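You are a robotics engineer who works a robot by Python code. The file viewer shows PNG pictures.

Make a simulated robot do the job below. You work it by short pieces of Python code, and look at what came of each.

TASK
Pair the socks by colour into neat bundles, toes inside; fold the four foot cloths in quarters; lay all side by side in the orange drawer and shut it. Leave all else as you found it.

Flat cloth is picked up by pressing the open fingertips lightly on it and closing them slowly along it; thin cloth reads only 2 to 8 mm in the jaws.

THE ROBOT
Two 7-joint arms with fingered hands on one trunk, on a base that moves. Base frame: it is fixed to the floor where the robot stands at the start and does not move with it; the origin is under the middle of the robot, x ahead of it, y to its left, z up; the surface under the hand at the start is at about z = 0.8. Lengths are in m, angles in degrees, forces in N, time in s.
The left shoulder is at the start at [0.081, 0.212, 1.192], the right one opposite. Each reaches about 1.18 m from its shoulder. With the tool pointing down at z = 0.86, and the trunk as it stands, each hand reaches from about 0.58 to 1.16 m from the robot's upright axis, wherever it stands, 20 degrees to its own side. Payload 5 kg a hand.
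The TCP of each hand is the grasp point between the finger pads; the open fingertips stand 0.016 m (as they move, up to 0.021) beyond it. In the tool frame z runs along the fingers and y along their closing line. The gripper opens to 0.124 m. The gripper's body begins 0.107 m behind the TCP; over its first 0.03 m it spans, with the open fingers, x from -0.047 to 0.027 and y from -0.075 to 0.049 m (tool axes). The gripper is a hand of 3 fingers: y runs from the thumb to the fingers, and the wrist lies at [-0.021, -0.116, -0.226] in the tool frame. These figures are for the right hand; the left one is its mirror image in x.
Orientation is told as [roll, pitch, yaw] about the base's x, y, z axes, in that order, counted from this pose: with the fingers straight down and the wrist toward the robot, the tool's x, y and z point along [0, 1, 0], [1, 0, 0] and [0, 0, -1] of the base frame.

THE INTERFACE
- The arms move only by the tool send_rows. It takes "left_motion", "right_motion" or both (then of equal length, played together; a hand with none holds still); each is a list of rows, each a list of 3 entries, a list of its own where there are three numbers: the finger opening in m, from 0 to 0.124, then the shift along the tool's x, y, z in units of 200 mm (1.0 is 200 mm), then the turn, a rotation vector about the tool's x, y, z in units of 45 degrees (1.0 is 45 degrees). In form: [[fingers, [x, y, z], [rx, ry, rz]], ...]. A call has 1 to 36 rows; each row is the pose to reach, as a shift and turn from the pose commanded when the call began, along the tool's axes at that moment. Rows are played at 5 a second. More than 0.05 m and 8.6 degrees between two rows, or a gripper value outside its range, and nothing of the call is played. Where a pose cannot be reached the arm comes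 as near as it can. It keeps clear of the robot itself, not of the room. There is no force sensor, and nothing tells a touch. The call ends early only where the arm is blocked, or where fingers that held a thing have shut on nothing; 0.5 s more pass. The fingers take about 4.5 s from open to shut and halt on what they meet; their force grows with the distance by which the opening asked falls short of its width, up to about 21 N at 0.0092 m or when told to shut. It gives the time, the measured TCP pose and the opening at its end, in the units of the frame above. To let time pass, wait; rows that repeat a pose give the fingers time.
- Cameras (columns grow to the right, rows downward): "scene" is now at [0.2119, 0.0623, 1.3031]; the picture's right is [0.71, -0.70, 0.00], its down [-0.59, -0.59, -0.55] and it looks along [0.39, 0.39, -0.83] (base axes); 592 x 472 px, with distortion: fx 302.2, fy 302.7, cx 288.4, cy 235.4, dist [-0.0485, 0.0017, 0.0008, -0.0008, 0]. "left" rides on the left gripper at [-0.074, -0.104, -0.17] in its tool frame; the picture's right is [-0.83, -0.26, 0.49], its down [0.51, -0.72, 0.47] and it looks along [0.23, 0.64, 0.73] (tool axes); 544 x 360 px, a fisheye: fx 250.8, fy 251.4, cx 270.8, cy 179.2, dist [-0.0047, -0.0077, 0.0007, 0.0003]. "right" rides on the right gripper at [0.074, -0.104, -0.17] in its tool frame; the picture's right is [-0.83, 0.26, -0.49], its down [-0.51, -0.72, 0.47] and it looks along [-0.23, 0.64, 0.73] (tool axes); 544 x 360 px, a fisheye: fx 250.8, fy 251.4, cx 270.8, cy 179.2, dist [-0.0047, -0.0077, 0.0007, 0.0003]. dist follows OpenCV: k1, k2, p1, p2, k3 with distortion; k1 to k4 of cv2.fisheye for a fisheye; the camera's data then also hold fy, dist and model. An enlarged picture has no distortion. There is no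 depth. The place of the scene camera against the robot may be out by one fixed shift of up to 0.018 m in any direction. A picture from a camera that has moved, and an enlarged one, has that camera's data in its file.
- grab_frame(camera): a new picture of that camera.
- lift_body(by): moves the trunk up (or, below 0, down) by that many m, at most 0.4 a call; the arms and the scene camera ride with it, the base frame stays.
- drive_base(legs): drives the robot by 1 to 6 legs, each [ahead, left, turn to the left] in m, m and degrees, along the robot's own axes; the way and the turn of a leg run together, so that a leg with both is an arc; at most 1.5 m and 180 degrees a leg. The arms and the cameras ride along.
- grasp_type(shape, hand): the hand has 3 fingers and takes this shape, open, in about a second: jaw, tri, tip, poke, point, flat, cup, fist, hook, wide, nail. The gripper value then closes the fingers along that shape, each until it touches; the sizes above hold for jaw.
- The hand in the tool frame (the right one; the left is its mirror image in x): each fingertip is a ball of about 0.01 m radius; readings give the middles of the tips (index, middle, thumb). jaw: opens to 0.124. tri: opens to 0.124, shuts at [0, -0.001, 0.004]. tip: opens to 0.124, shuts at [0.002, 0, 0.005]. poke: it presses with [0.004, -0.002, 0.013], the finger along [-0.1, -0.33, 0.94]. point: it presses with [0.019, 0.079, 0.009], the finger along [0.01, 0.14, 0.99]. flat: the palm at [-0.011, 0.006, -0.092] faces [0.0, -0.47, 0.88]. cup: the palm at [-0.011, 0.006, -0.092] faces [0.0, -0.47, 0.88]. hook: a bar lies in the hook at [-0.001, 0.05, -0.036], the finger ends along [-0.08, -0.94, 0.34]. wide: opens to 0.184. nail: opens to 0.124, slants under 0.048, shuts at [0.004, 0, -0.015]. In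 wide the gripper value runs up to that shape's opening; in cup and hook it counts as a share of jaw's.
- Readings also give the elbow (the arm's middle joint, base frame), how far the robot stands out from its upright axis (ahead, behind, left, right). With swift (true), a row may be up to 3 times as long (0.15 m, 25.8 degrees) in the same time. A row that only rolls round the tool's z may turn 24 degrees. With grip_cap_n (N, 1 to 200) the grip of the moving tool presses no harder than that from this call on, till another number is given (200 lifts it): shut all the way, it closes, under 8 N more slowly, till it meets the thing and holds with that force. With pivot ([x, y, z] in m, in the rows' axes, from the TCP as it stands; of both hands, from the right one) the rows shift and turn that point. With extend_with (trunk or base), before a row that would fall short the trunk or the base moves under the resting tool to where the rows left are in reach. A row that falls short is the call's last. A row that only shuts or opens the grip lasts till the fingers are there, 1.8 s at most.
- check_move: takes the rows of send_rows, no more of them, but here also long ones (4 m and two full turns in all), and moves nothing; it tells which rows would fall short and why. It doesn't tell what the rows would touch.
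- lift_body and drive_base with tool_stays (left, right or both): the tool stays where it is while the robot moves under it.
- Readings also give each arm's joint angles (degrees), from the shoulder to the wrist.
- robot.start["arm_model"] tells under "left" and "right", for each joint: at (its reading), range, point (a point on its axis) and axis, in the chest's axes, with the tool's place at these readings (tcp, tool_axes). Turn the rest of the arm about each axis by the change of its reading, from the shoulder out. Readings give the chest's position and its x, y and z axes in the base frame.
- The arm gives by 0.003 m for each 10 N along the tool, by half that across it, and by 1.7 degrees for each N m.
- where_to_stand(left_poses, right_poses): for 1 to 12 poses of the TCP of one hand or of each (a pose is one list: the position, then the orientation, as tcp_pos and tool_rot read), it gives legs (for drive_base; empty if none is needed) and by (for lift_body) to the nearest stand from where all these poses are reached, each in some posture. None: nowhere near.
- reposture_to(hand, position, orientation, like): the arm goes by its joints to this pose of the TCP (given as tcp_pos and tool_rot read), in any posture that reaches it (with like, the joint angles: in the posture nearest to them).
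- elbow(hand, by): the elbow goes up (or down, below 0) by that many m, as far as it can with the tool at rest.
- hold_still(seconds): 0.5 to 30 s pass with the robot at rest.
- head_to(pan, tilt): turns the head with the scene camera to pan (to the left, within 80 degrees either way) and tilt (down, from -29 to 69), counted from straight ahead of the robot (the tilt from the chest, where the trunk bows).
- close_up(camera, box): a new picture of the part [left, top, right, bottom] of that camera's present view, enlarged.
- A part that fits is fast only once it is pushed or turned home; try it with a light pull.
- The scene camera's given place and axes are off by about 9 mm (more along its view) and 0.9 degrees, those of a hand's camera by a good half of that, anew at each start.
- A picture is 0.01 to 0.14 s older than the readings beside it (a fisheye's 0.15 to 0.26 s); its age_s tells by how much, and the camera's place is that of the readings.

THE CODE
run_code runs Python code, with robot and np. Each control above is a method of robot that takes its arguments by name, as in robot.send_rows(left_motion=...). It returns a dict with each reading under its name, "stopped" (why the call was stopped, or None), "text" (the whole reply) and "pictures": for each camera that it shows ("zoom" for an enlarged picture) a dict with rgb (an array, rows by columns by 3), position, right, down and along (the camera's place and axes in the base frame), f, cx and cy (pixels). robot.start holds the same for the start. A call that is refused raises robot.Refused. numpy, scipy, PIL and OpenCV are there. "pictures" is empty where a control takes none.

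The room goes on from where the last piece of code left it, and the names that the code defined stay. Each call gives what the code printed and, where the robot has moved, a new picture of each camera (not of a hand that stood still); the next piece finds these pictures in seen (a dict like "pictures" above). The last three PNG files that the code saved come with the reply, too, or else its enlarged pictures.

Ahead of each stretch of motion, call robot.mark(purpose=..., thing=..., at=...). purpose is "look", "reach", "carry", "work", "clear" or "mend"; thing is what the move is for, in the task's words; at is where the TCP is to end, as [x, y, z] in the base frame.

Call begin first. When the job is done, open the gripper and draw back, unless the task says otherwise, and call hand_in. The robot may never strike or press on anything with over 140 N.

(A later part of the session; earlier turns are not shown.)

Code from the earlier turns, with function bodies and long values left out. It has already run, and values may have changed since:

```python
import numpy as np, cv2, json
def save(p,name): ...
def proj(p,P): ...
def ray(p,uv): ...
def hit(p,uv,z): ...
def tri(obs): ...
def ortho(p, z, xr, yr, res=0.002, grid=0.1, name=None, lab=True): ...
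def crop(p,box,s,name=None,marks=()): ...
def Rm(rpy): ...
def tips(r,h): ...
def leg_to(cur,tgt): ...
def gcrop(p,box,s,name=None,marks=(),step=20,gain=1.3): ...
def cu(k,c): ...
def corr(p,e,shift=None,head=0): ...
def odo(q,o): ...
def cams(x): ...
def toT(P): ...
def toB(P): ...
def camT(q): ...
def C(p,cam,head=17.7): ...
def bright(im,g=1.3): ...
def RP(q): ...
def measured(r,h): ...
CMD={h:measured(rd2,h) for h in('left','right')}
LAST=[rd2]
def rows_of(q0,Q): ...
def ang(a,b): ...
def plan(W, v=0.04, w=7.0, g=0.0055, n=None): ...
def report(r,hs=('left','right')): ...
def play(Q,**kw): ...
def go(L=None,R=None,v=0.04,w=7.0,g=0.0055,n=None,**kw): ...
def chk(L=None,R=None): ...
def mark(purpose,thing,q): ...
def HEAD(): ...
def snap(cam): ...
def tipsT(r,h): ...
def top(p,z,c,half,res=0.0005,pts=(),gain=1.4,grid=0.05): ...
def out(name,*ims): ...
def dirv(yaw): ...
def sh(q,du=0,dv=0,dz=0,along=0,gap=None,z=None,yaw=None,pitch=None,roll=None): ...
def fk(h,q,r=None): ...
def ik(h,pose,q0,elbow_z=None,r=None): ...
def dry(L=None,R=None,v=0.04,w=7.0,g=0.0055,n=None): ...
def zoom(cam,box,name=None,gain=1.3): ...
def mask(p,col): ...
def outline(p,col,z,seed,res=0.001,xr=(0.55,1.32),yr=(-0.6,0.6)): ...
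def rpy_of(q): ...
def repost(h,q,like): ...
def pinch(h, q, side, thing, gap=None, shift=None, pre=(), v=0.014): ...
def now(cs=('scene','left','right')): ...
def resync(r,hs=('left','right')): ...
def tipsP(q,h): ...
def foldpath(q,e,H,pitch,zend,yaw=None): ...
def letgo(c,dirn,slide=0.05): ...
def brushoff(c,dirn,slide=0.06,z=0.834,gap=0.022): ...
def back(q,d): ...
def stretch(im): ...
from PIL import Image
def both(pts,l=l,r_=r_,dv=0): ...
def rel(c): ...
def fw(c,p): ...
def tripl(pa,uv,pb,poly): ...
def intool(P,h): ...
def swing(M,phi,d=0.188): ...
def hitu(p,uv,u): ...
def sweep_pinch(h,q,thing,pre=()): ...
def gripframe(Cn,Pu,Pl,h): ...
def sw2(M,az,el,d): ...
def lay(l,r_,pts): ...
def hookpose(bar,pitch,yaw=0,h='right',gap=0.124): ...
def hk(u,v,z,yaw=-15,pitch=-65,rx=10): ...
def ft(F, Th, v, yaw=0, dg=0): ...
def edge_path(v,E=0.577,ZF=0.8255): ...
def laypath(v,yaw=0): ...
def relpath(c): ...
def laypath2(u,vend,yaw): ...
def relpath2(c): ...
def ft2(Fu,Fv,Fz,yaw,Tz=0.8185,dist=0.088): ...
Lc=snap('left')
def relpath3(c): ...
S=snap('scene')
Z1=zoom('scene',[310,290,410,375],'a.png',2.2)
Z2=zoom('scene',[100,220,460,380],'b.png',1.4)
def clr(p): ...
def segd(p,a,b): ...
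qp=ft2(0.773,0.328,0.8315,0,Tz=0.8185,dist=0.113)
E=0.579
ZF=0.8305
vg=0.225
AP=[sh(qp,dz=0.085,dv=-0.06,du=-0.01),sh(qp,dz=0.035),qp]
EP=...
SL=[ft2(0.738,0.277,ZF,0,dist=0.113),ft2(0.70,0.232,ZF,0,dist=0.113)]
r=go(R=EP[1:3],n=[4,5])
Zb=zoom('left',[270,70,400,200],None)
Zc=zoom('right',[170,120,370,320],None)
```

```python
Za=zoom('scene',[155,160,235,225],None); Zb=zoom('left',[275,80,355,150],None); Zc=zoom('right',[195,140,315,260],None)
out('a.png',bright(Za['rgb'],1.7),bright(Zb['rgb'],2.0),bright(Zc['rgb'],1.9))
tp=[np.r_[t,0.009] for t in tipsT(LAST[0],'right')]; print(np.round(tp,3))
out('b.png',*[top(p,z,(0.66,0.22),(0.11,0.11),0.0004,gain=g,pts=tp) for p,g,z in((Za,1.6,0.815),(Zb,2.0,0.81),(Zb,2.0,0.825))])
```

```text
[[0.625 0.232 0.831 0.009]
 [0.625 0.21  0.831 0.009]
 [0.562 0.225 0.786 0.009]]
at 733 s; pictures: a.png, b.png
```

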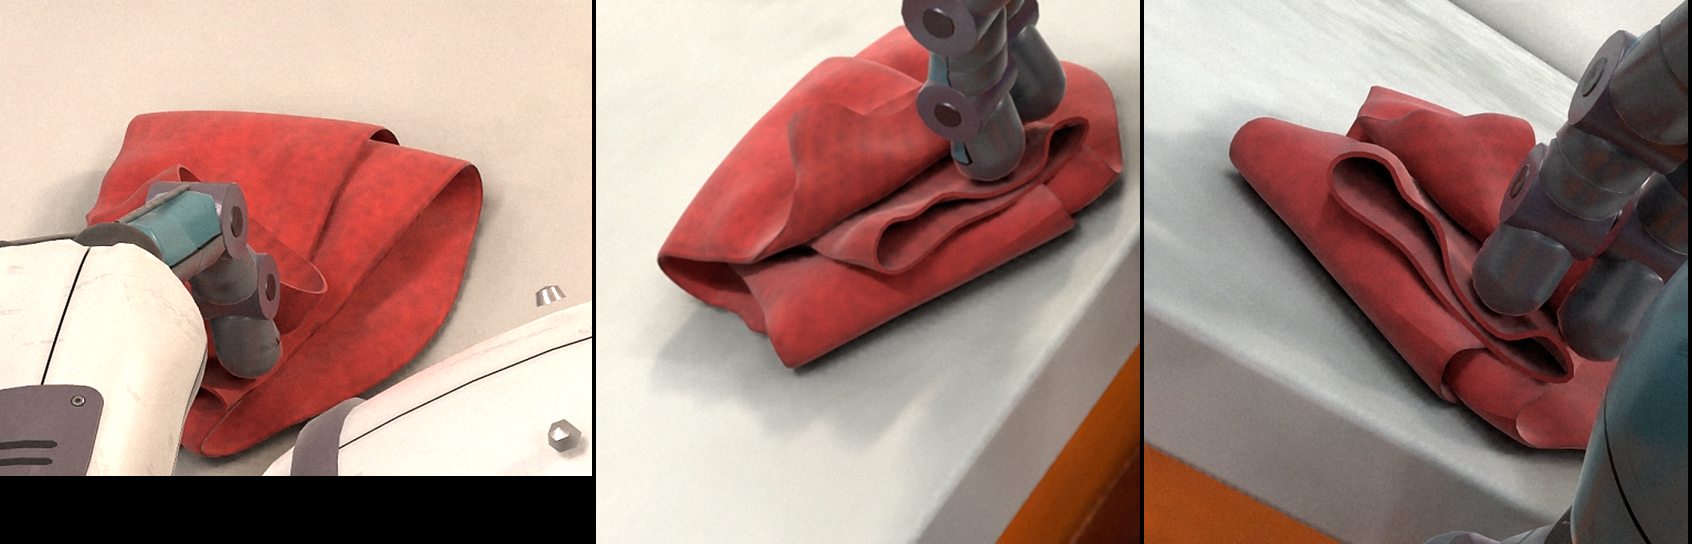

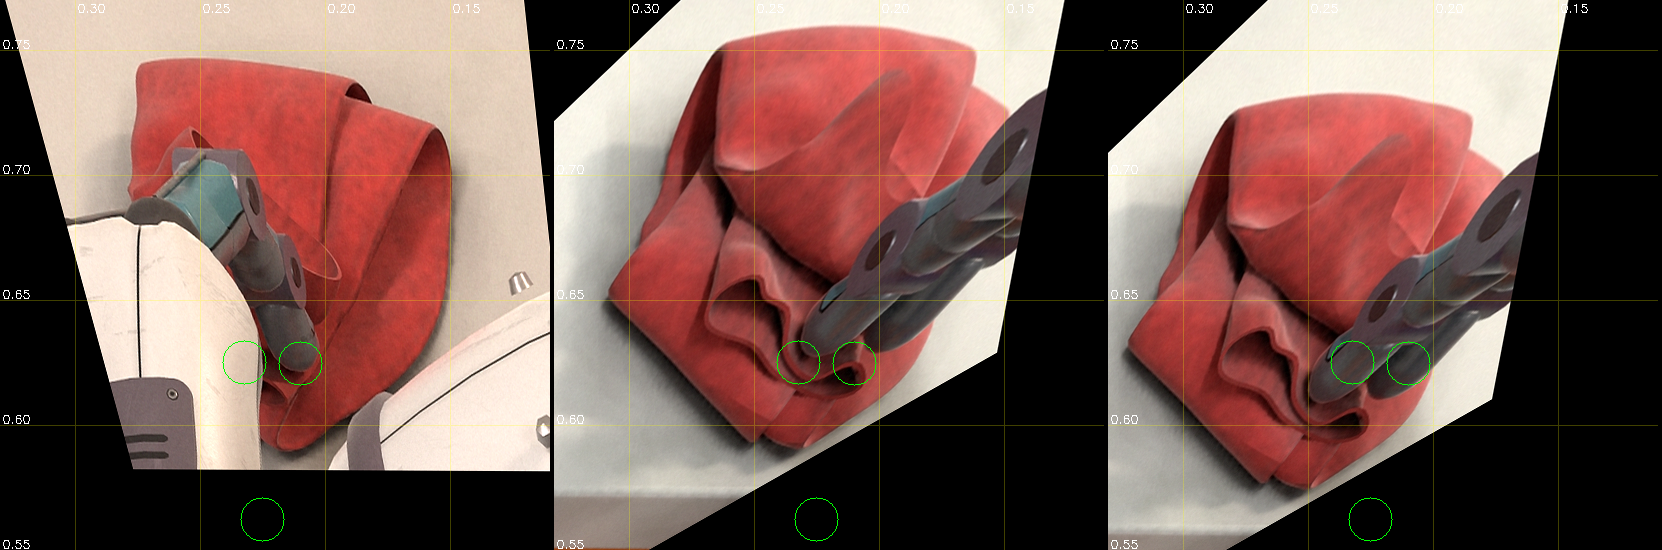

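```python
ZF=0.8272
RE=[ft((0.632,0.852),(0.557,0.80),vg),ft((0.668,0.856),(0.557,0.808),vg),ft((0.674,0.84),(0.559,0.80),vg),ft((0.674,ZF),(0.561,0.793),vg)]
for q in RE: print(q.round(3))
mark('mend','red sock bundle',RE[-1])
r=go(R=RE,n=[3,6,2,3]); print(r['right_joint angles'],toT(r['right_elbow']).round(3))
Zb=zoom('left',[270,70,370,165],None); Zc=zoom('right',[180,120,340,280],None)
out('a.png',bright(Zb['rgb'],2.0),bright(Zc['rgb'],1.7))
```

```text
[  0.593   0.225   0.83    0.    -35.99    0.      0.069]
[  0.611   0.225   0.836   0.    -24.333   0.      0.099]
[  0.616   0.225   0.824   0.    -20.12    0.      0.1  ]
[  0.617   0.225   0.814   0.    -17.809   0.      0.096]
right t=735.9 pos [0.6169 0.225  0.815 ] ypr [ -0.1 -18.2  -0.2] gap 0.0972 err mm [ 0.2 -0.   0.9] tip bottoms [0.8182 0.8181 0.7821]
[101.3, 7.6, -96.2, 102.8, 15.0, -93.9, 97.4] [ 0.459 -0.235  1.036]
at 736 s; pictures: scene, right, a.png
```

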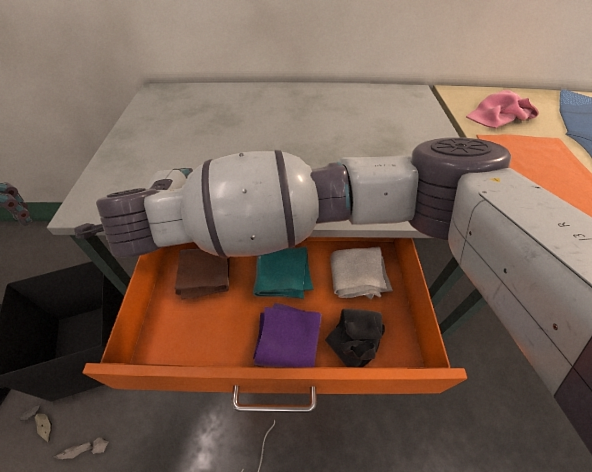

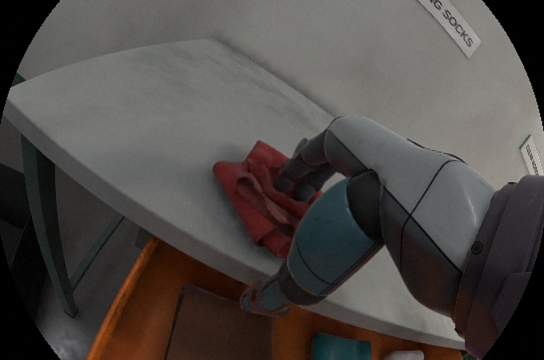

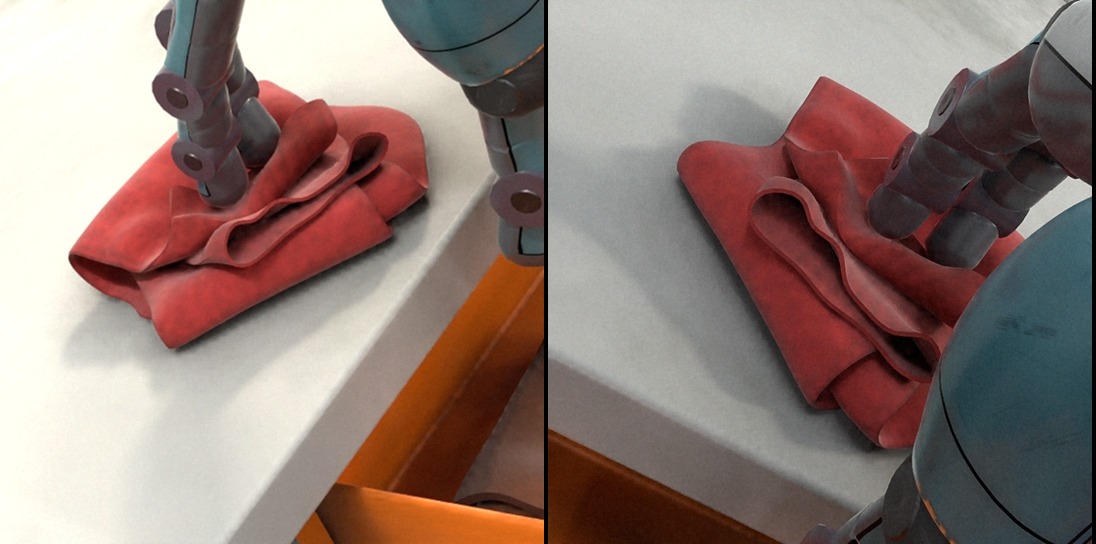

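```python
ZF=0.826
EP=[ft((E+0.075,ZF),(E-0.017,0.791),vg),ft((E+0.045,ZF),(E-0.015,0.79),vg),ft((E+0.015,ZF),(E-0.017,0.79),vg),ft((E+0.005,ZF+0.0015),(E-0.018,0.80),vg)]
mark('carry','red sock bundle',EP[-1])
r=go(R=EP[:2],n=[4,5]); print(r['right_joint angles'],toT(r['right_elbow']).round(3))
Zb=zoom('left',[280,70,390,175],None); Zc=zoom('right',[180,130,340,310],None)
out('a.png',bright(Zb['rgb'],2.0),bright(Zc['rgb'],1.7))
```

```text
right t=738.1 pos [0.5919 0.2249 0.8124] ypr [ -0.  -32.7   0.3] gap 0.0530 err mm [-0.4 -0.1  0.8] tip bottoms [0.8182 0.8171 0.779 ]
[100.4, 6.1, -104.1, 106.5, -1.1, -100.7, 104.1] [ 0.456 -0.225  1.023]
at 738 s; pictures: scene, right, a.png
```

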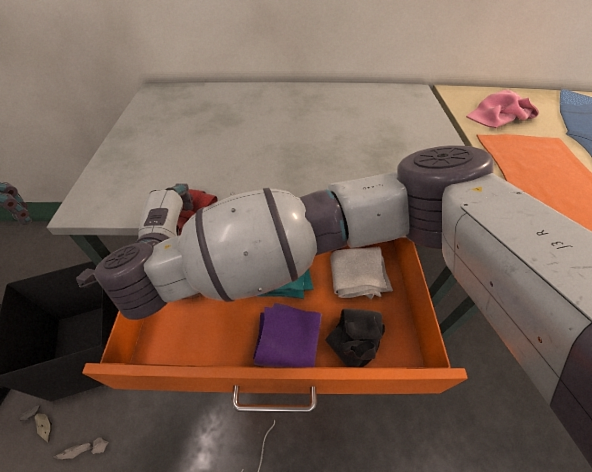

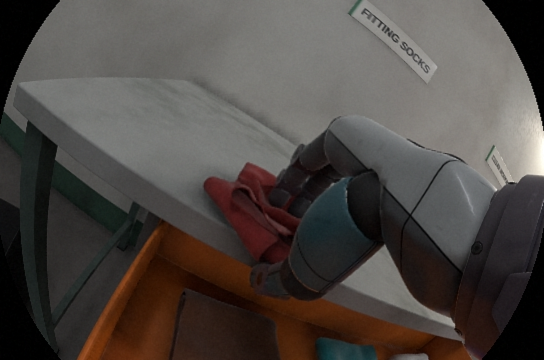

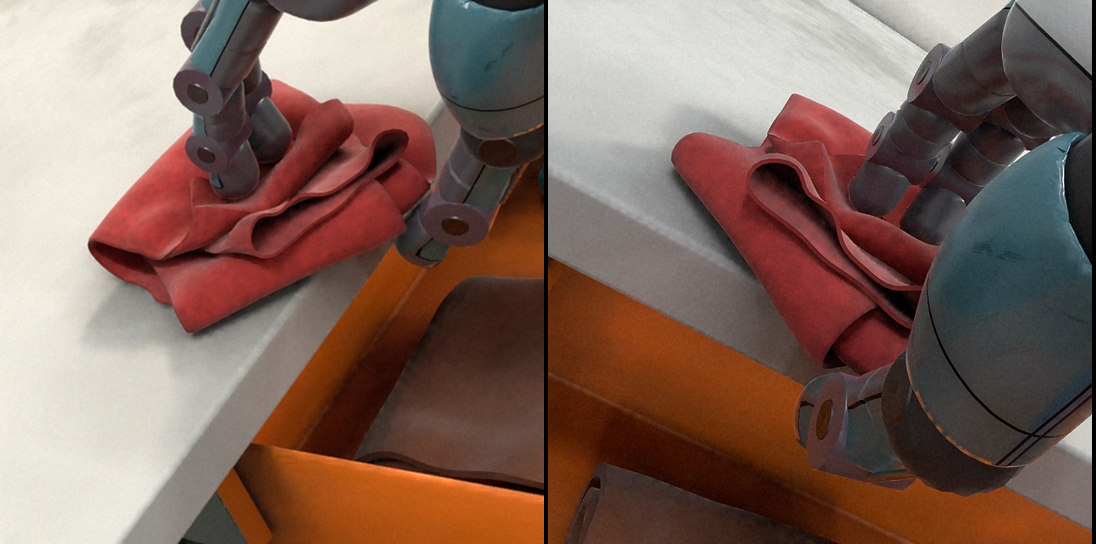

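```python
c=EP[-1]
G=EP[2:]+[sh(c,gap=0.006,dz=0.001),sh(c,gap=0.0,dz=0.002)]
if dry(R=G,n=[5,3,2,1]):
    r=go(R=G,n=[5,3,2,1],grip_cap_n=10); print(r['right_joint angles'],toT(r['right_elbow']).round(3))
Zb=zoom('left',[300,80,420,195],None); Zc=zoom('right',[180,130,340,310],None)
out('a.png',bright(Zb['rgb'],2.0),bright(Zc['rgb'],1.7))
```

```text
11 rows: every row is in reach
right t=741.5 pos [0.5698 0.2249 0.819 ] ypr [  0.  -53.2   0.2] gap 0.0197 err mm [ 0.2 -0.1  0.5] tip bottoms [0.8212 0.8213 0.7956]
[88.5, 6.0, -104.5, 105.1, -33.6, -105.6, 97.3] [ 0.411 -0.224  0.935]
at 742 s; pictures: scene, right, a.png
```

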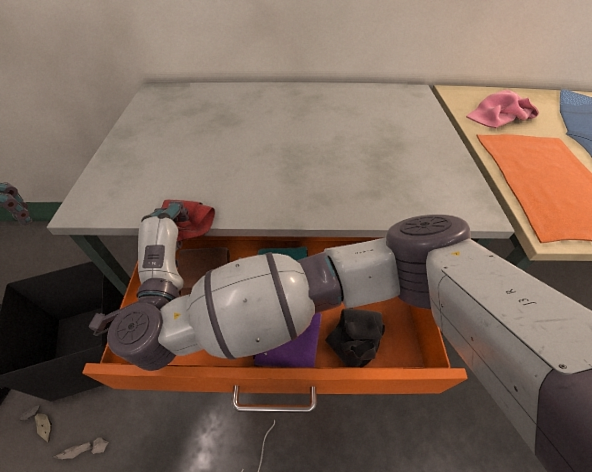

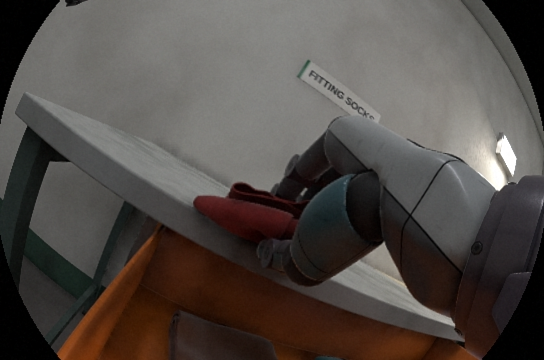

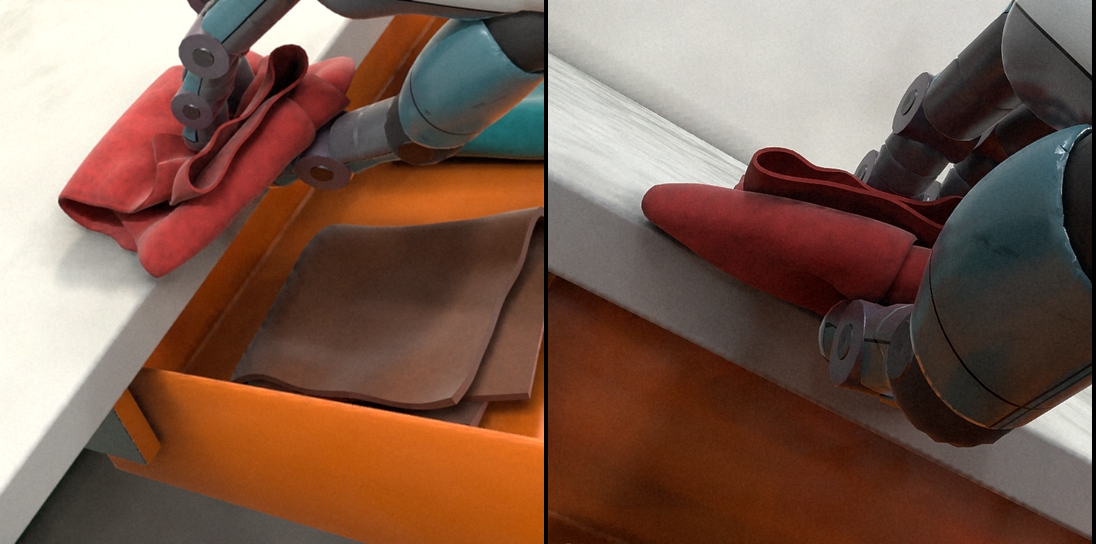

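```python
CP=[np.array([0.548,0.223,0.852,6,-50,0,0]),np.array([0.47,0.222,0.862,45,-46,0,0]),np.array([0.395,0.225,0.835,82,-44,0,0]),np.array([0.385,0.228,0.795,88,-43,0,0])]
LP=[np.array([0.38,0.24,0.74,88,-36,0,0]),np.array([0.378,0.232,0.712,88,-29,0,0]),np.array([0.378,0.222,0.695,88,-25,0,0])]
def relpath3(c):
    return [sh(c,gap=0.029,dz=0.0,pitch=-23),sh(c,gap=0.047,along=-0.016,z=0.696,pitch=-20),sh(c,gap=0.06,along=-0.05,z=0.703,pitch=-18),sh(c,gap=0.064,along=-0.056,z=0.76,pitch=-16)]
if dry(R=CP+LP+relpath3(LP[-1])):
    mark('carry','red sock bundle',LP[-1])
    r=go(R=CP,v=0.03,w=6); print(r['right_joint angles'],toT(r['right_elbow']).round(3))
    Zb=zoom('left',[380,70,530,220],None); Zc=zoom('right',[130,130,370,330],None); Za=zoom('scene',[100,250,260,380],None)
    out('a.png',bright(Zb['rgb'],2.0),bright(Zc['rgb'],1.7),bright(Za['rgb'],1.5))
```

```text
29 rows: every row is in reach
right t=745.5 pos [0.385  0.2272 0.7954] ypr [ 87.5 -43.2   0.4] gap 0.0154 err mm [ 0.  -0.8  0.4] tip bottoms [0.7934 0.7935 0.773 ]
[89.9, 33.4, -99.6, 117.5, -44.6, -2.1, 99.9] [ 0.367 -0.443  0.979]
at 746 s; pictures: scene, right, a.png
```

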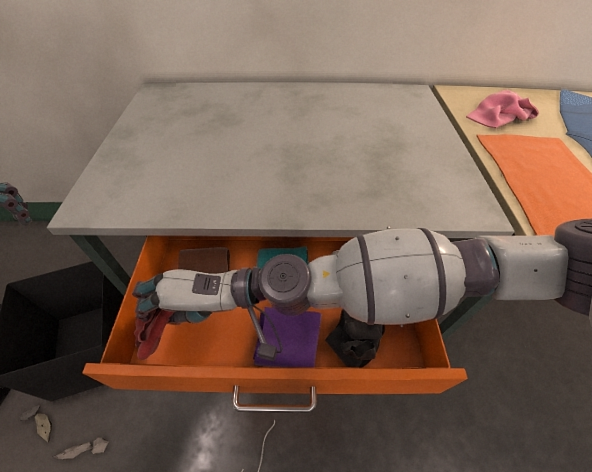

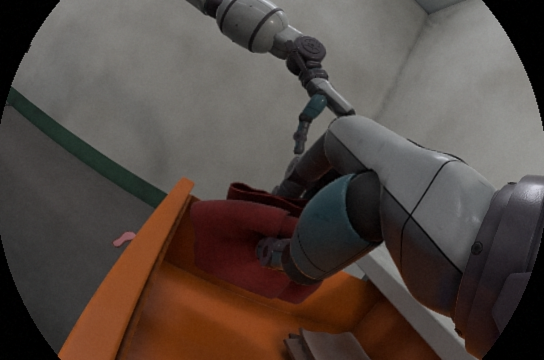

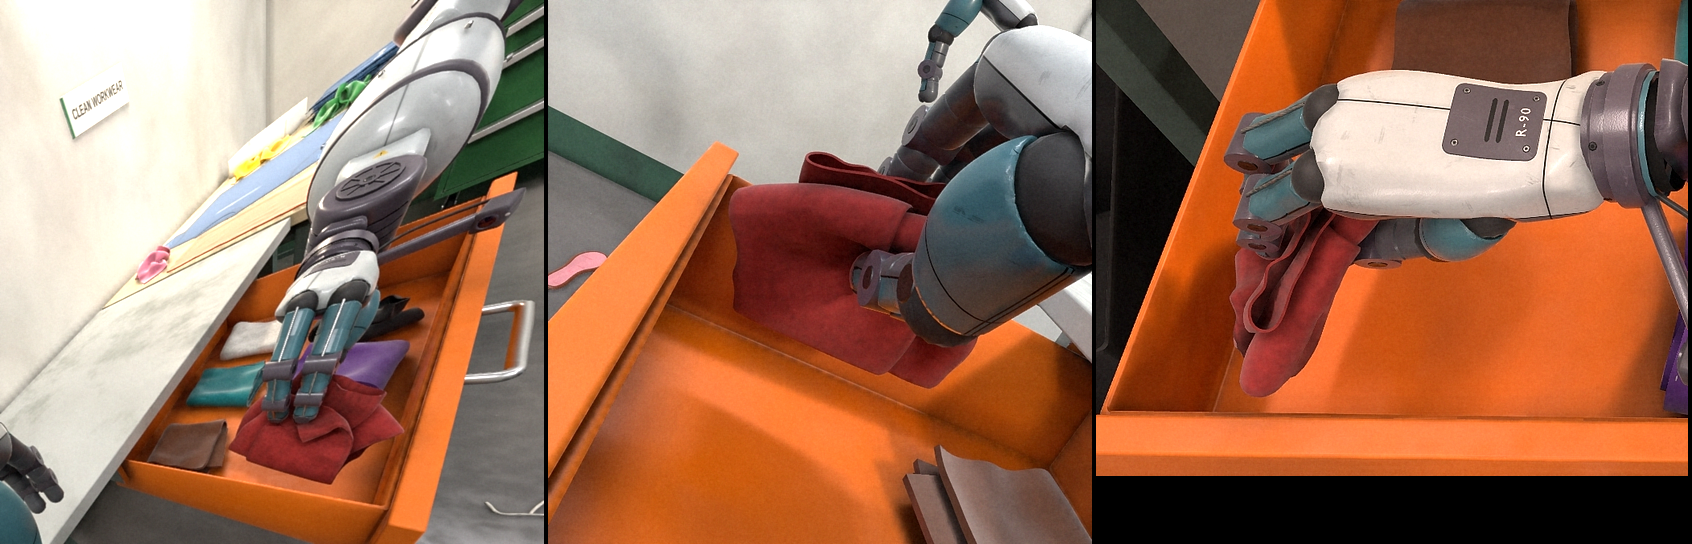

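```python
print('spine near-wall',tri([(Zc,(187,312)),(Zb,(335,483))]))
print('spine far end',tri([(Zc,(385,388)),(Zb,(232,447))]))
print('front corner',tri([(Zc,(183,200)),(Zb,(402,428)),(Za,(162,392))]))
print('brown near edge',[hit(S,uv,0.668).round(3) for uv in((176,294),(182,301),(226,291))])
print('wall',hit(Za,(125,410),0.661).round(3),hit(Za,(262,80),0.661).round(3))
Zb2=zoom('left',[405,140,505,215],'a.png',2.0)
```

```text
spine near-wall (array([0.3445, 0.2655, 0.7121]), [array([-2.1, -0.8]), array([-1.5, -0.4])])
spine far end (array([0.4563, 0.2401, 0.7323]), [array([-3.5, -0.2]), array([-1.1, -0.8])])
front corner (array([0.3133, 0.2399, 0.7776]), [array([3., 2.]), array([ 2.5, -0.1]), array([-0.7,  0.7])])
brown near edge [array([0.493, 0.252, 0.668]), array([0.475, 0.234, 0.668]), array([0.501, 0.134, 0.668])]
wall [0.337 0.313 0.661] [0.557 0.288 0.661]
at 750 s; pictures: a.png
```

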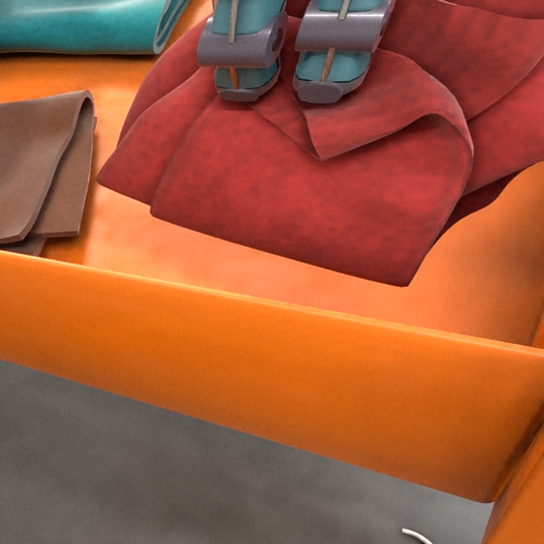

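```python
LP=[np.array([0.385,0.256,0.752,88,-42,0,0]),np.array([0.385,0.240,0.719,88,-33,0,0]),np.array([0.385,0.214,0.695,88,-25,0,0])]
if dry(R=LP+relpath3(LP[-1])):
    mark('carry','red sock bundle',LP[-1])
    r=go(R=LP,n=[3,4,4]); print(r['right_joint angles'],toT(r['right_elbow']).round(3))
    Zb=zoom('left',[390,100,520,220],None); Zc=zoom('right',[130,130,370,330],None); Za=zoom('scene',[100,250,260,380],None)
    out('a.png',bright(Zb['rgb'],2.0),bright(Zc['rgb'],1.7),bright(Za['rgb'],1.5))
```

```text
17 rows: every row is in reach
right t=752.4 pos [0.3852 0.214  0.6957] ypr [ 87.7 -25.2   0.3] gap 0.0149 err mm [0.2 0.  0.7] tip bottoms [0.6885 0.6872 0.6767]
[108.8, 22.0, -124.7, 113.1, -33.7, -13.0, 102.7] [ 0.45  -0.361  1.085]
at 753 s; pictures: scene, right, a.png
```

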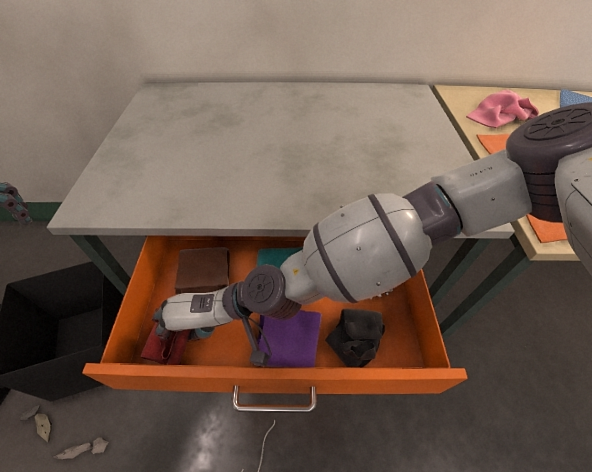

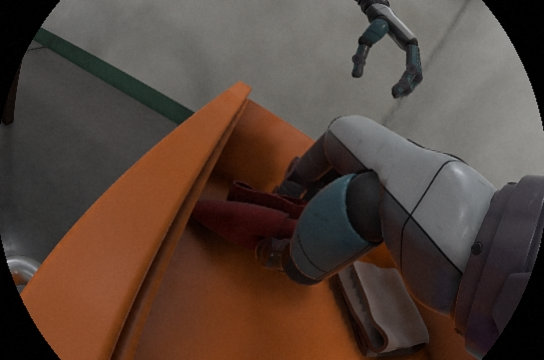

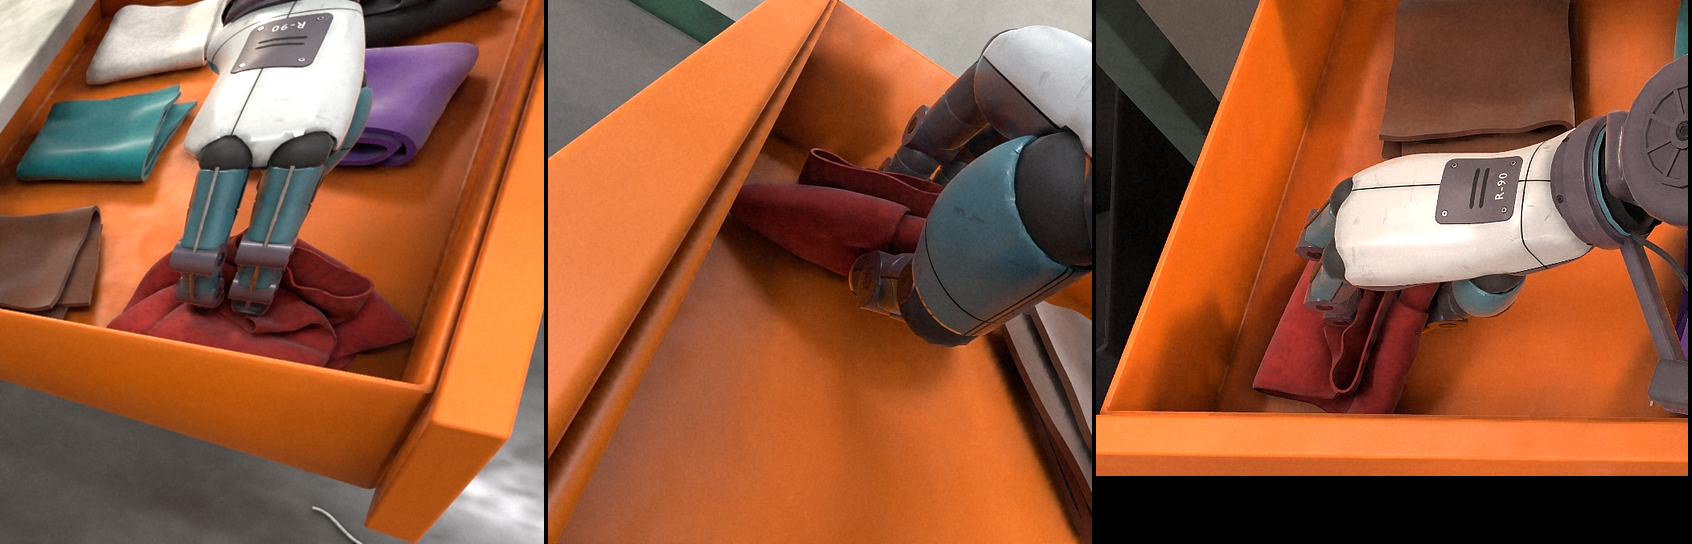

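```python
c=LP[-1]
RLp=[sh(c,gap=0.029,dz=0.0,pitch=-23),sh(c,gap=0.047,along=-0.016,z=0.696,pitch=-20),sh(c,gap=0.06,along=-0.058,z=0.703,pitch=-18),sh(c,gap=0.064,along=-0.066,z=0.76,pitch=-14)]
if dry(R=RLp):
    mark('clear','red sock bundle',RLp[-1])
    r=go(R=RLp,n=[4,3,3,3]); print(r['right_joint angles'],toT(r['right_elbow']).round(3))
    Zb=zoom('left',[390,100,520,220],None); Zc=zoom('right',[130,130,370,330],None); Za=zoom('scene',[100,250,260,380],None)
    out('a.png',bright(Zb['rgb'],2.0),bright(Zc['rgb'],1.7),bright(Za['rgb'],1.5))
```

```text
13 rows: every row is in reach
right t=759.7 pos [0.3822 0.1484 0.7604] ypr [ 87.7 -14.    0.2] gap 0.0600 err mm [-0.5  0.4  0.4] tip bottoms [0.7551 0.7553 0.7368]
[130.5, 18.7, -137.0, 123.6, -20.3, -15.6, 105.2] [ 0.467 -0.339  1.25 ]
at 760 s; pictures: scene, right, a.png
```

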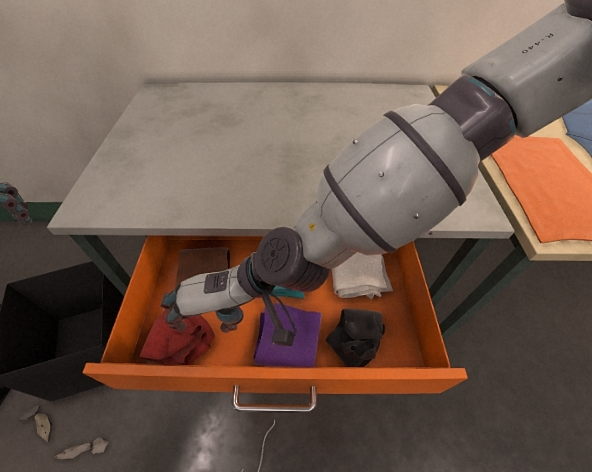

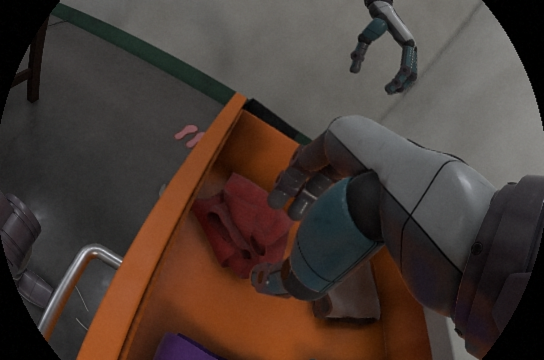

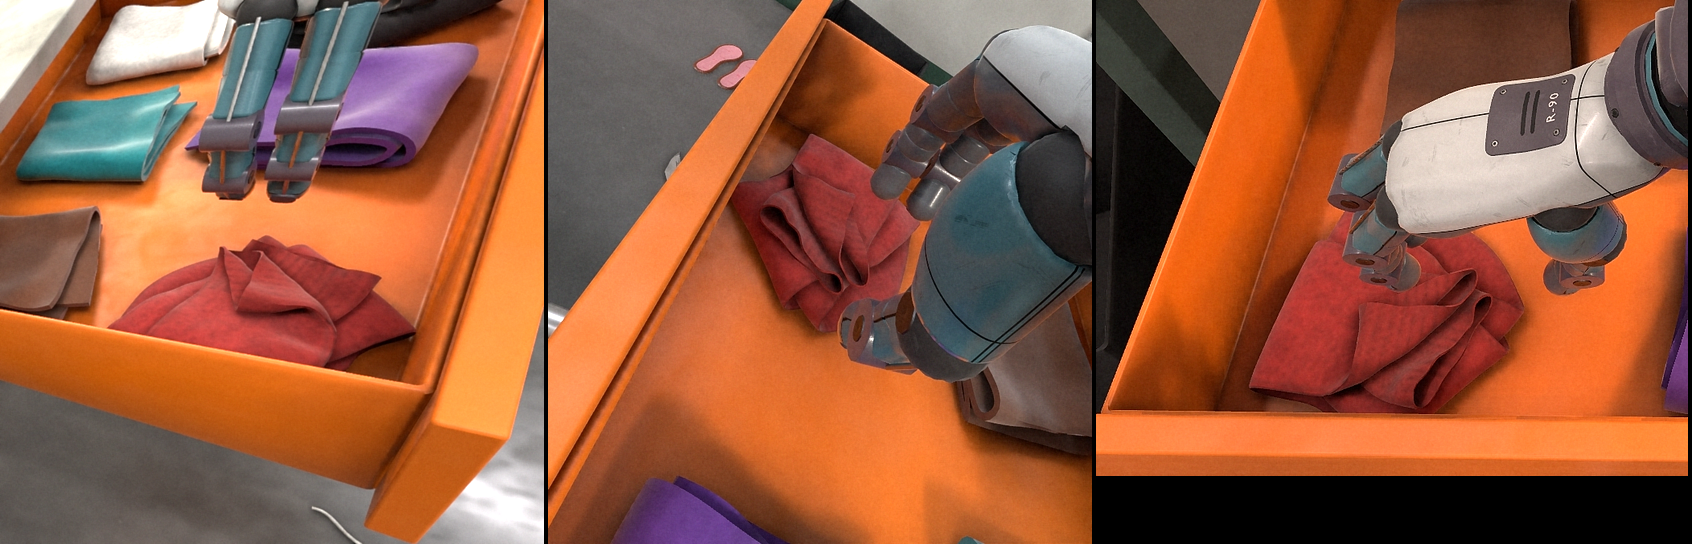

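```python
WR=[np.array([0.41,0.10,0.83,78,-8,0,0.064]),np.array([0.49,-0.05,0.88,54,-2,0,0.064]),np.array([0.53,-0.18,0.905,38,-3,0,0.064]),np.array([0.55,-0.29,0.915,30,-5,0,0.064])]
WL=[np.array([0.41,0.49,0.87,-38,-20,0,0.05]),np.array([0.29,0.44,0.815,-43,-34,0,0.03]),np.array([0.225,0.32,0.755,-45,-43,0,0.012]),np.array([0.228,0.15,0.722,-45,-45,0,0.0])]
PU=[np.array([0.26,0.145,0.72,-44,-45,0,0]),np.array([0.40,0.14,0.718,-28,-50,0,0]),np.array([0.545,0.138,0.716,-15,-55,0,0])]
Q=plan({'left':WL,'right':WR},0.04,7.0,0.0055,None)
j=np.array(LAST[0]['left_joint angles'])
for q in list(Q['left'][::2])+[Q['left'][-1]]+PU:
    j,e,el=ik('left',q,j,1.05); cam=q[:3]+RP(q)@np.array([-0.074,-0.104,-0.17]); wr=q[:3]+RP(q)@np.array([0.021,-0.116,-0.226])
    print(q.round(3),j,e,'el',el,'wr',wr.round(2),'cam',cam.round(2),'clr',min(clr(t[:3]) for t in tipsP(q,'left')).round(3))
dry(L=WL,R=WR); dry(L=WL+PU)
print({k:v for k,v in LAST[0].items() if 'out' in k or 'stand' in k})
```

```text
[  0.459   0.503   0.889 -36.119 -14.949   0.      0.059] [ 165.7  114.8 -136.2  117.7  100.9  -49.8  -36.5] 0.0 el [-0.106  0.656  1.05 ] wr [0.33 0.62 1.08] cam [0.3  0.53 1.03] clr 0.183
[  0.402   0.488   0.867 -38.321 -20.868   0.      0.049] [ 154.   121.6 -130.6  121.7  110.5  -44.3  -50.2] 0.0 el [-0.175  0.633  1.05 ] wr [0.27 0.62 1.04] cam [0.23 0.53 0.99] clr 0.16
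[  0.347   0.47    0.844 -40.664 -27.029   0.      0.04 ] [ 147.3  128.3 -130.2  123.8  122.9  -42.2  -67.8] 0.0 el [-0.234  0.603  1.05 ] wr [0.2  0.62 0.99] cam [0.17 0.52 0.95] clr 0.135
[  0.299   0.446   0.821 -42.686 -32.882   0.      0.032] [ 143.4  134.  -133.2  124.6  134.1  -42.8  -84.8] 0.0 el [-0.278  0.573  1.05 ] wr [0.15 0.61 0.95] cam [0.12 0.51 0.91] clr 0.104
[  0.256   0.402   0.79  -44.083 -38.319   0.      0.022] [ 140.8  138.3 -139.9  125.9  142.6  -42.7 -100.5] 0.0 el [-0.309  0.546  1.05 ] wr [0.1  0.58 0.9 ] cam [0.07 0.48 0.86] clr 0.055
[  0.226   0.333   0.759 -44.969 -42.608   0.      0.013] [ 144.9  147.  -147.   129.   134.4  -45.6 -100.8] 8.5 el [-0.341  0.487  1.005] wr [0.07 0.52 0.85] cam [0.04 0.42 0.81] clr 0.034
[  0.225   0.265   0.74  -45.    -44.066   0.      0.007] [ 144.4  147.  -147.   135.9  120.7  -44.6  -87.6] 58.4 el [-0.342  0.487  1.008] wr [0.07 0.45 0.82] cam [0.04 0.35 0.79] clr 0.037
[  0.226   0.19    0.726 -45.    -44.884   0.      0.002] [ 143.6  147.  -147.   142.5  110.9  -44.5  -77.1] 112.9 el [-0.345  0.487  1.013] wr [0.07 0.38 0.8 ] cam [0.04 0.27 0.77] clr 0.037
[  0.228   0.15    0.722 -45.    -45.      0.      0.   ] [ 144.   147.  -147.   144.   110.3  -46.   -75.3] 141.6 el [-0.344  0.487  1.011] wr [0.07 0.34 0.8 ] cam [0.04 0.23 0.77] clr 0.036
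[  0.26    0.145   0.72  -44.    -45.      0.      0.   ] [ 147.8  147.  -147.   144.   107.   -46.2  -69.8] 154.3 el [-0.331  0.487  0.989] wr [0.1  0.33 0.8 ] cam [0.07 0.23 0.77] clr 0.004
[  0.4     0.14    0.718 -28.    -50.      0.      0.   ] [ 160.5  147.  -147.   142.8   94.5  -43.1  -48.1] 217.6 el [-0.277  0.487  0.921] wr [0.19 0.27 0.77] cam [0.19 0.17 0.75] clr 0.0
[  0.545   0.138   0.716 -15.    -55.      0.      0.   ] [ 170.   147.  -147.   138.6   88.8  -41.5  -38.4] 298.0 el [-0.228  0.487  0.878] wr [0.31 0.22 0.75] cam [0.33 0.12 0.73] clr 0.0
16 rows: left hand would fall short: row 11, 12, 13, 14, 15, 16 (row 11: joint 2, 3 at its end (1 is at the shoulder); short by 0.016 m and 1.0 degrees; another posture of the arm reaches the last pose; with extend_with the robot looks for a place from which the rows are in reach)
23 rows: left hand would fall short: row 10, 11, 12, 13, 14, 15, 16, 17, 18, 19, 20, 21, 22, 23 (row 10: joint 2, 3 at its end (1 is at the shoulder); short by 0.02 m and 1.0 degrees; the last pose is in reach with the trunk moved by 0.05 m; with extend_with the robot looks for a place from which the rows are in reach)
{"right joints allow a turn about the tool's z of": [140.0, -290.0], 'stands out': [0.64, 0.27, 0.77, 0.43]}
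at 760 s; pictures: scene
```

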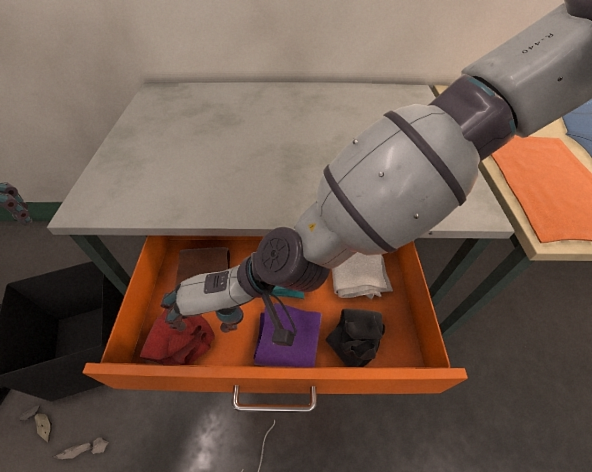

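```python
print('start axis in T',toT(np.array([0,0,0.])).round(3))
Rc=snap('right'); Image.fromarray(bright(Rc['rgb'],2.0)).resize((1088,720),Image.BICUBIC).save('a.png')
out('b.png',top(Rc,0.0,(0.0,0.6),(1.0,1.0),0.003,gain=2.0,grid=0.25),top(Lc,0.0,(0.0,-0.6),(1.0,1.0),0.003,gain=2.0,grid=0.25))
S1=[np.array([0.395,0.145,0.805,76,-10,0,0.052]),np.array([0.40,0.16,0.838,56,-10,0,0.034]),np.array([0.39,0.17,0.84,38,-16,0,0.018])]
j=np.array(LAST[0]['right_joint angles'])
for q in S1:
    j,e,el=ik('right',q,j,1.15); print(j,e,el)
rb=dict(LAST[0]); rb['chest position']=toB(toT(np.array(rb['chest position']))+np.array([-0.14,0,0]))
S2=[sh(S1[-1],du=-0.14),np.array([0.228,0.158,0.78,30,-30,0,0.006]),np.array([0.235,0.15,0.722,22,-43,0,0]),np.array([0.40,0.15,0.718,18,-49,0,0]),np.array([0.55,0.15,0.715,15,-55,0,0])]
for q in S2:
    j,e,el=ik('right',q,j,1.0,rb); print(j,e,el)
dry(R=S1)
```

```text
start axis in T [ 0.007 -0.251  0.   ]
[ 116.2   30.7 -113.6  128.9   34.9  -34.    49.2] 0.0 [ 0.435 -0.424  1.15 ]
[ 116.    26.6 -110.1  133.8   25.3  -55.4   74.3] 0.0 [ 0.449 -0.392  1.15 ]
[ 116.6   18.2 -115.1  137.3   13.1  -77.4   99.1] 0.0 [ 0.471 -0.326  1.15 ]
[ 95.2  24.  -96.9 137.3  10.5 -82.   77. ] 0.0 [ 0.275 -0.37   1.   ]
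[  97.5   19.  -119.7  135.7  -18.3  -92.4   99.4] 0.0 [ 0.287 -0.334  1.   ]
[  99.4    6.9 -137.2  125.3  -29.1 -109.8  118.1] 0.0 [ 0.304 -0.242  1.   ]
[  98.3   15.8 -126.   111.1  -33.6  -92.3  117.4] 0.0 [ 0.294 -0.31   1.   ]
[  98.    14.8 -120.4   92.6  -36.2  -80.4  123.3] 0.0 [ 0.296 -0.301  1.   ]
9 rows: every row is in reach
at 760 s; pictures: scene, a.png, b.png
```

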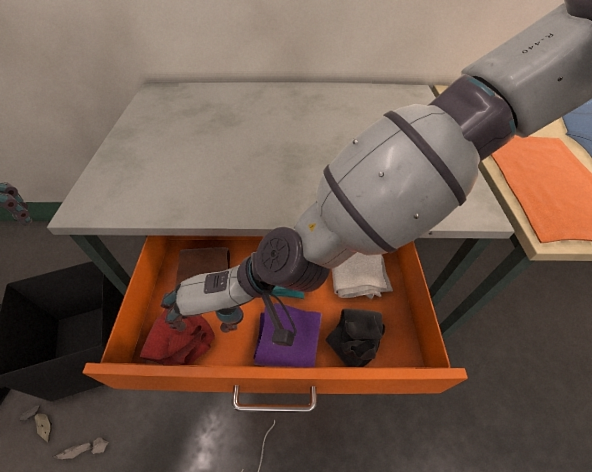

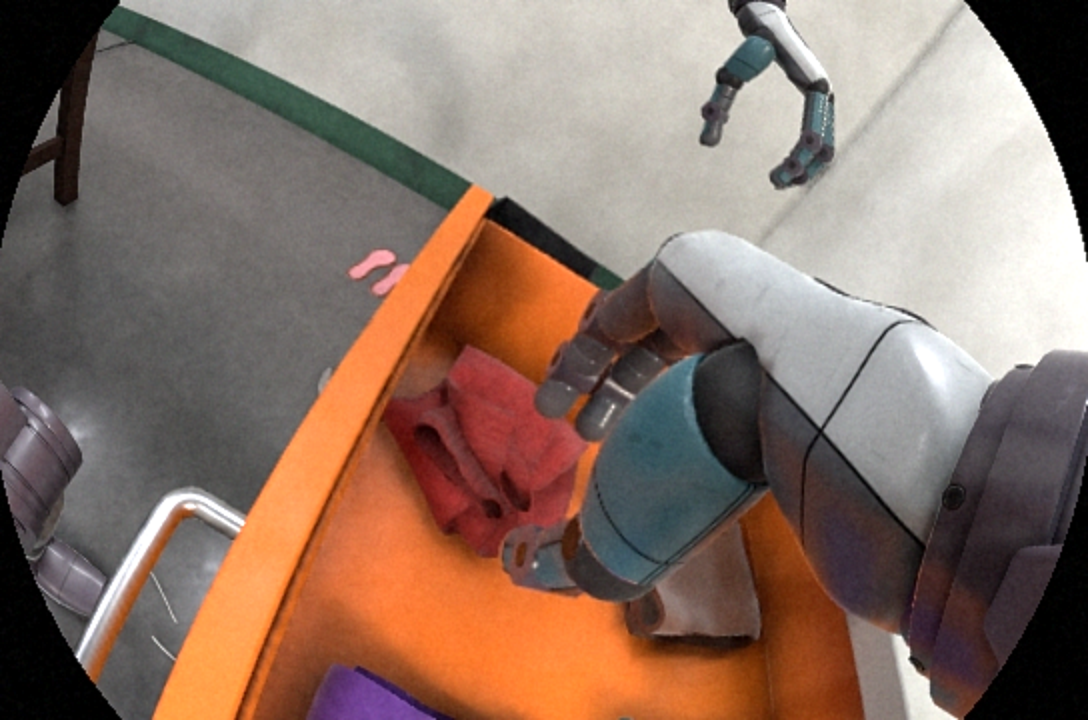

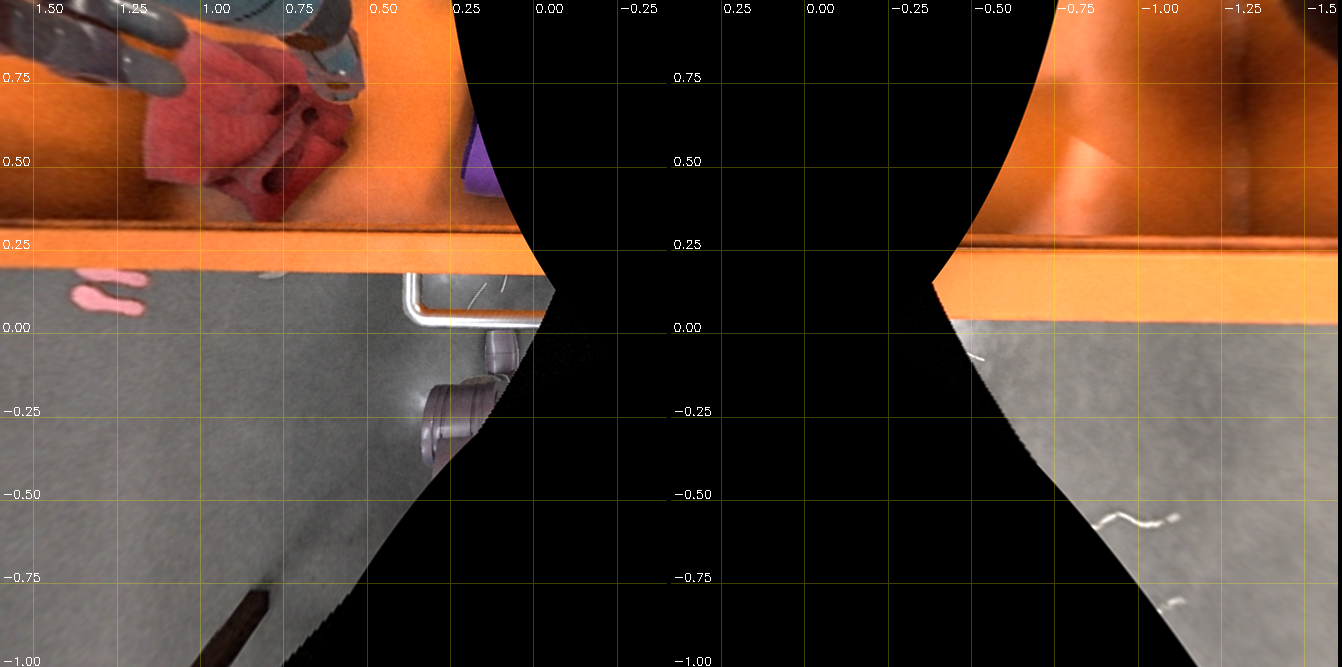

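```python
mark('clear','red sock bundle',S1[-1])
r=go(R=S1); print(r['right_joint angles'],toT(r['right_elbow']).round(3))
Zb=zoom('left',[355,30,535,210],None); Rc=snap('right'); Za=zoom('scene',[100,220,460,380],None)
out('a.png',bright(Zb['rgb'],2.0),bright(Za['rgb'],1.5))
```

```text
right t=762.0 pos [0.3896 0.1693 0.8406] ypr [ 38.2 -15.8   0. ] gap 0.0187 err mm [-0.4 -0.7  0.6] tip bottoms [0.8308 0.8318 0.8222]
[127.4, 12.5, -123.7, 137.4, 14.0, -74.2, 111.5] [ 0.48  -0.282  1.234]
at 762 s; pictures: scene, right, a.png
```

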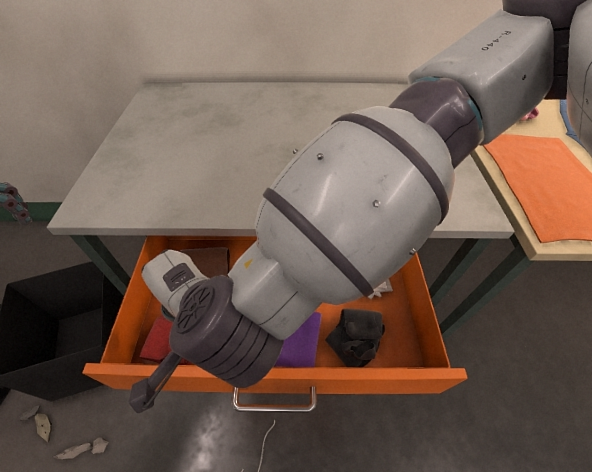

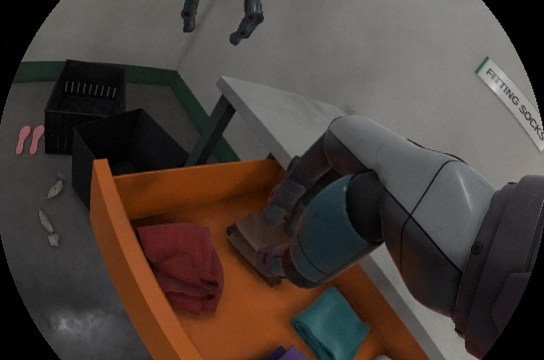

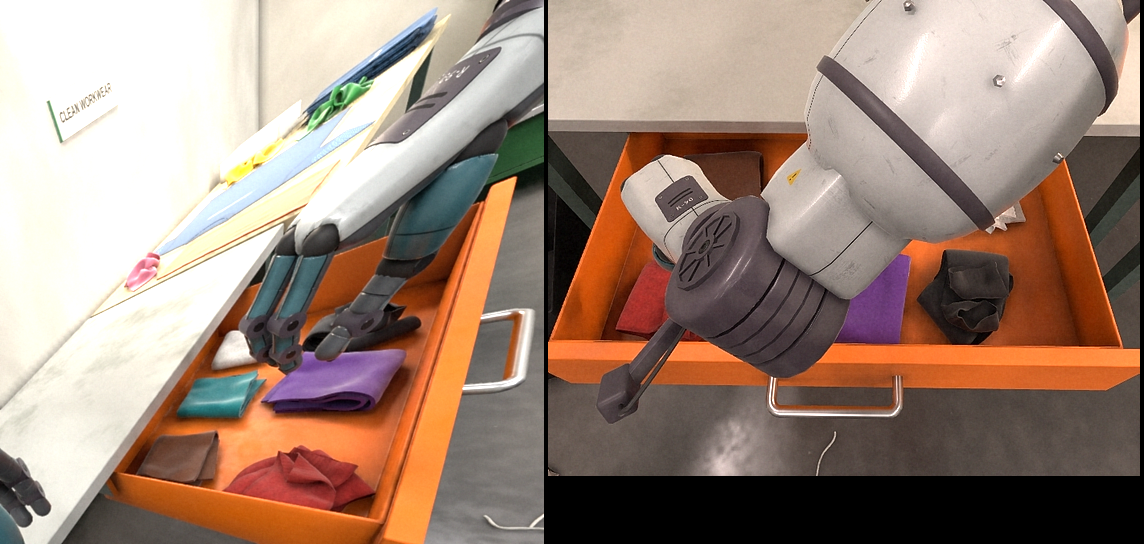

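```python
Zr=zoom('right',[120,205,240,325],None); Zl=zoom('left',[420,160,490,215],None); Zt=zoom('right',[280,275,380,359],None)
out('a.png',bright(Zr['rgb'],2.3),bright(Zl['rgb'],2.0),bright(Zt['rgb'],1.8))
out('b.png',top(Z2,0.672,(0.47,0.0),(0.19,0.33),0.0005,gain=1.5))
out('c.png',top(Zr,0.675,(0.39,0.22),(0.11,0.11),0.0004,gain=2.3),top(Z1,0.675,(0.39,-0.14),(0.11,0.11),0.0004,gain=2.3))
```

```text
at 762 s; pictures: a.png, b.png, c.png
```

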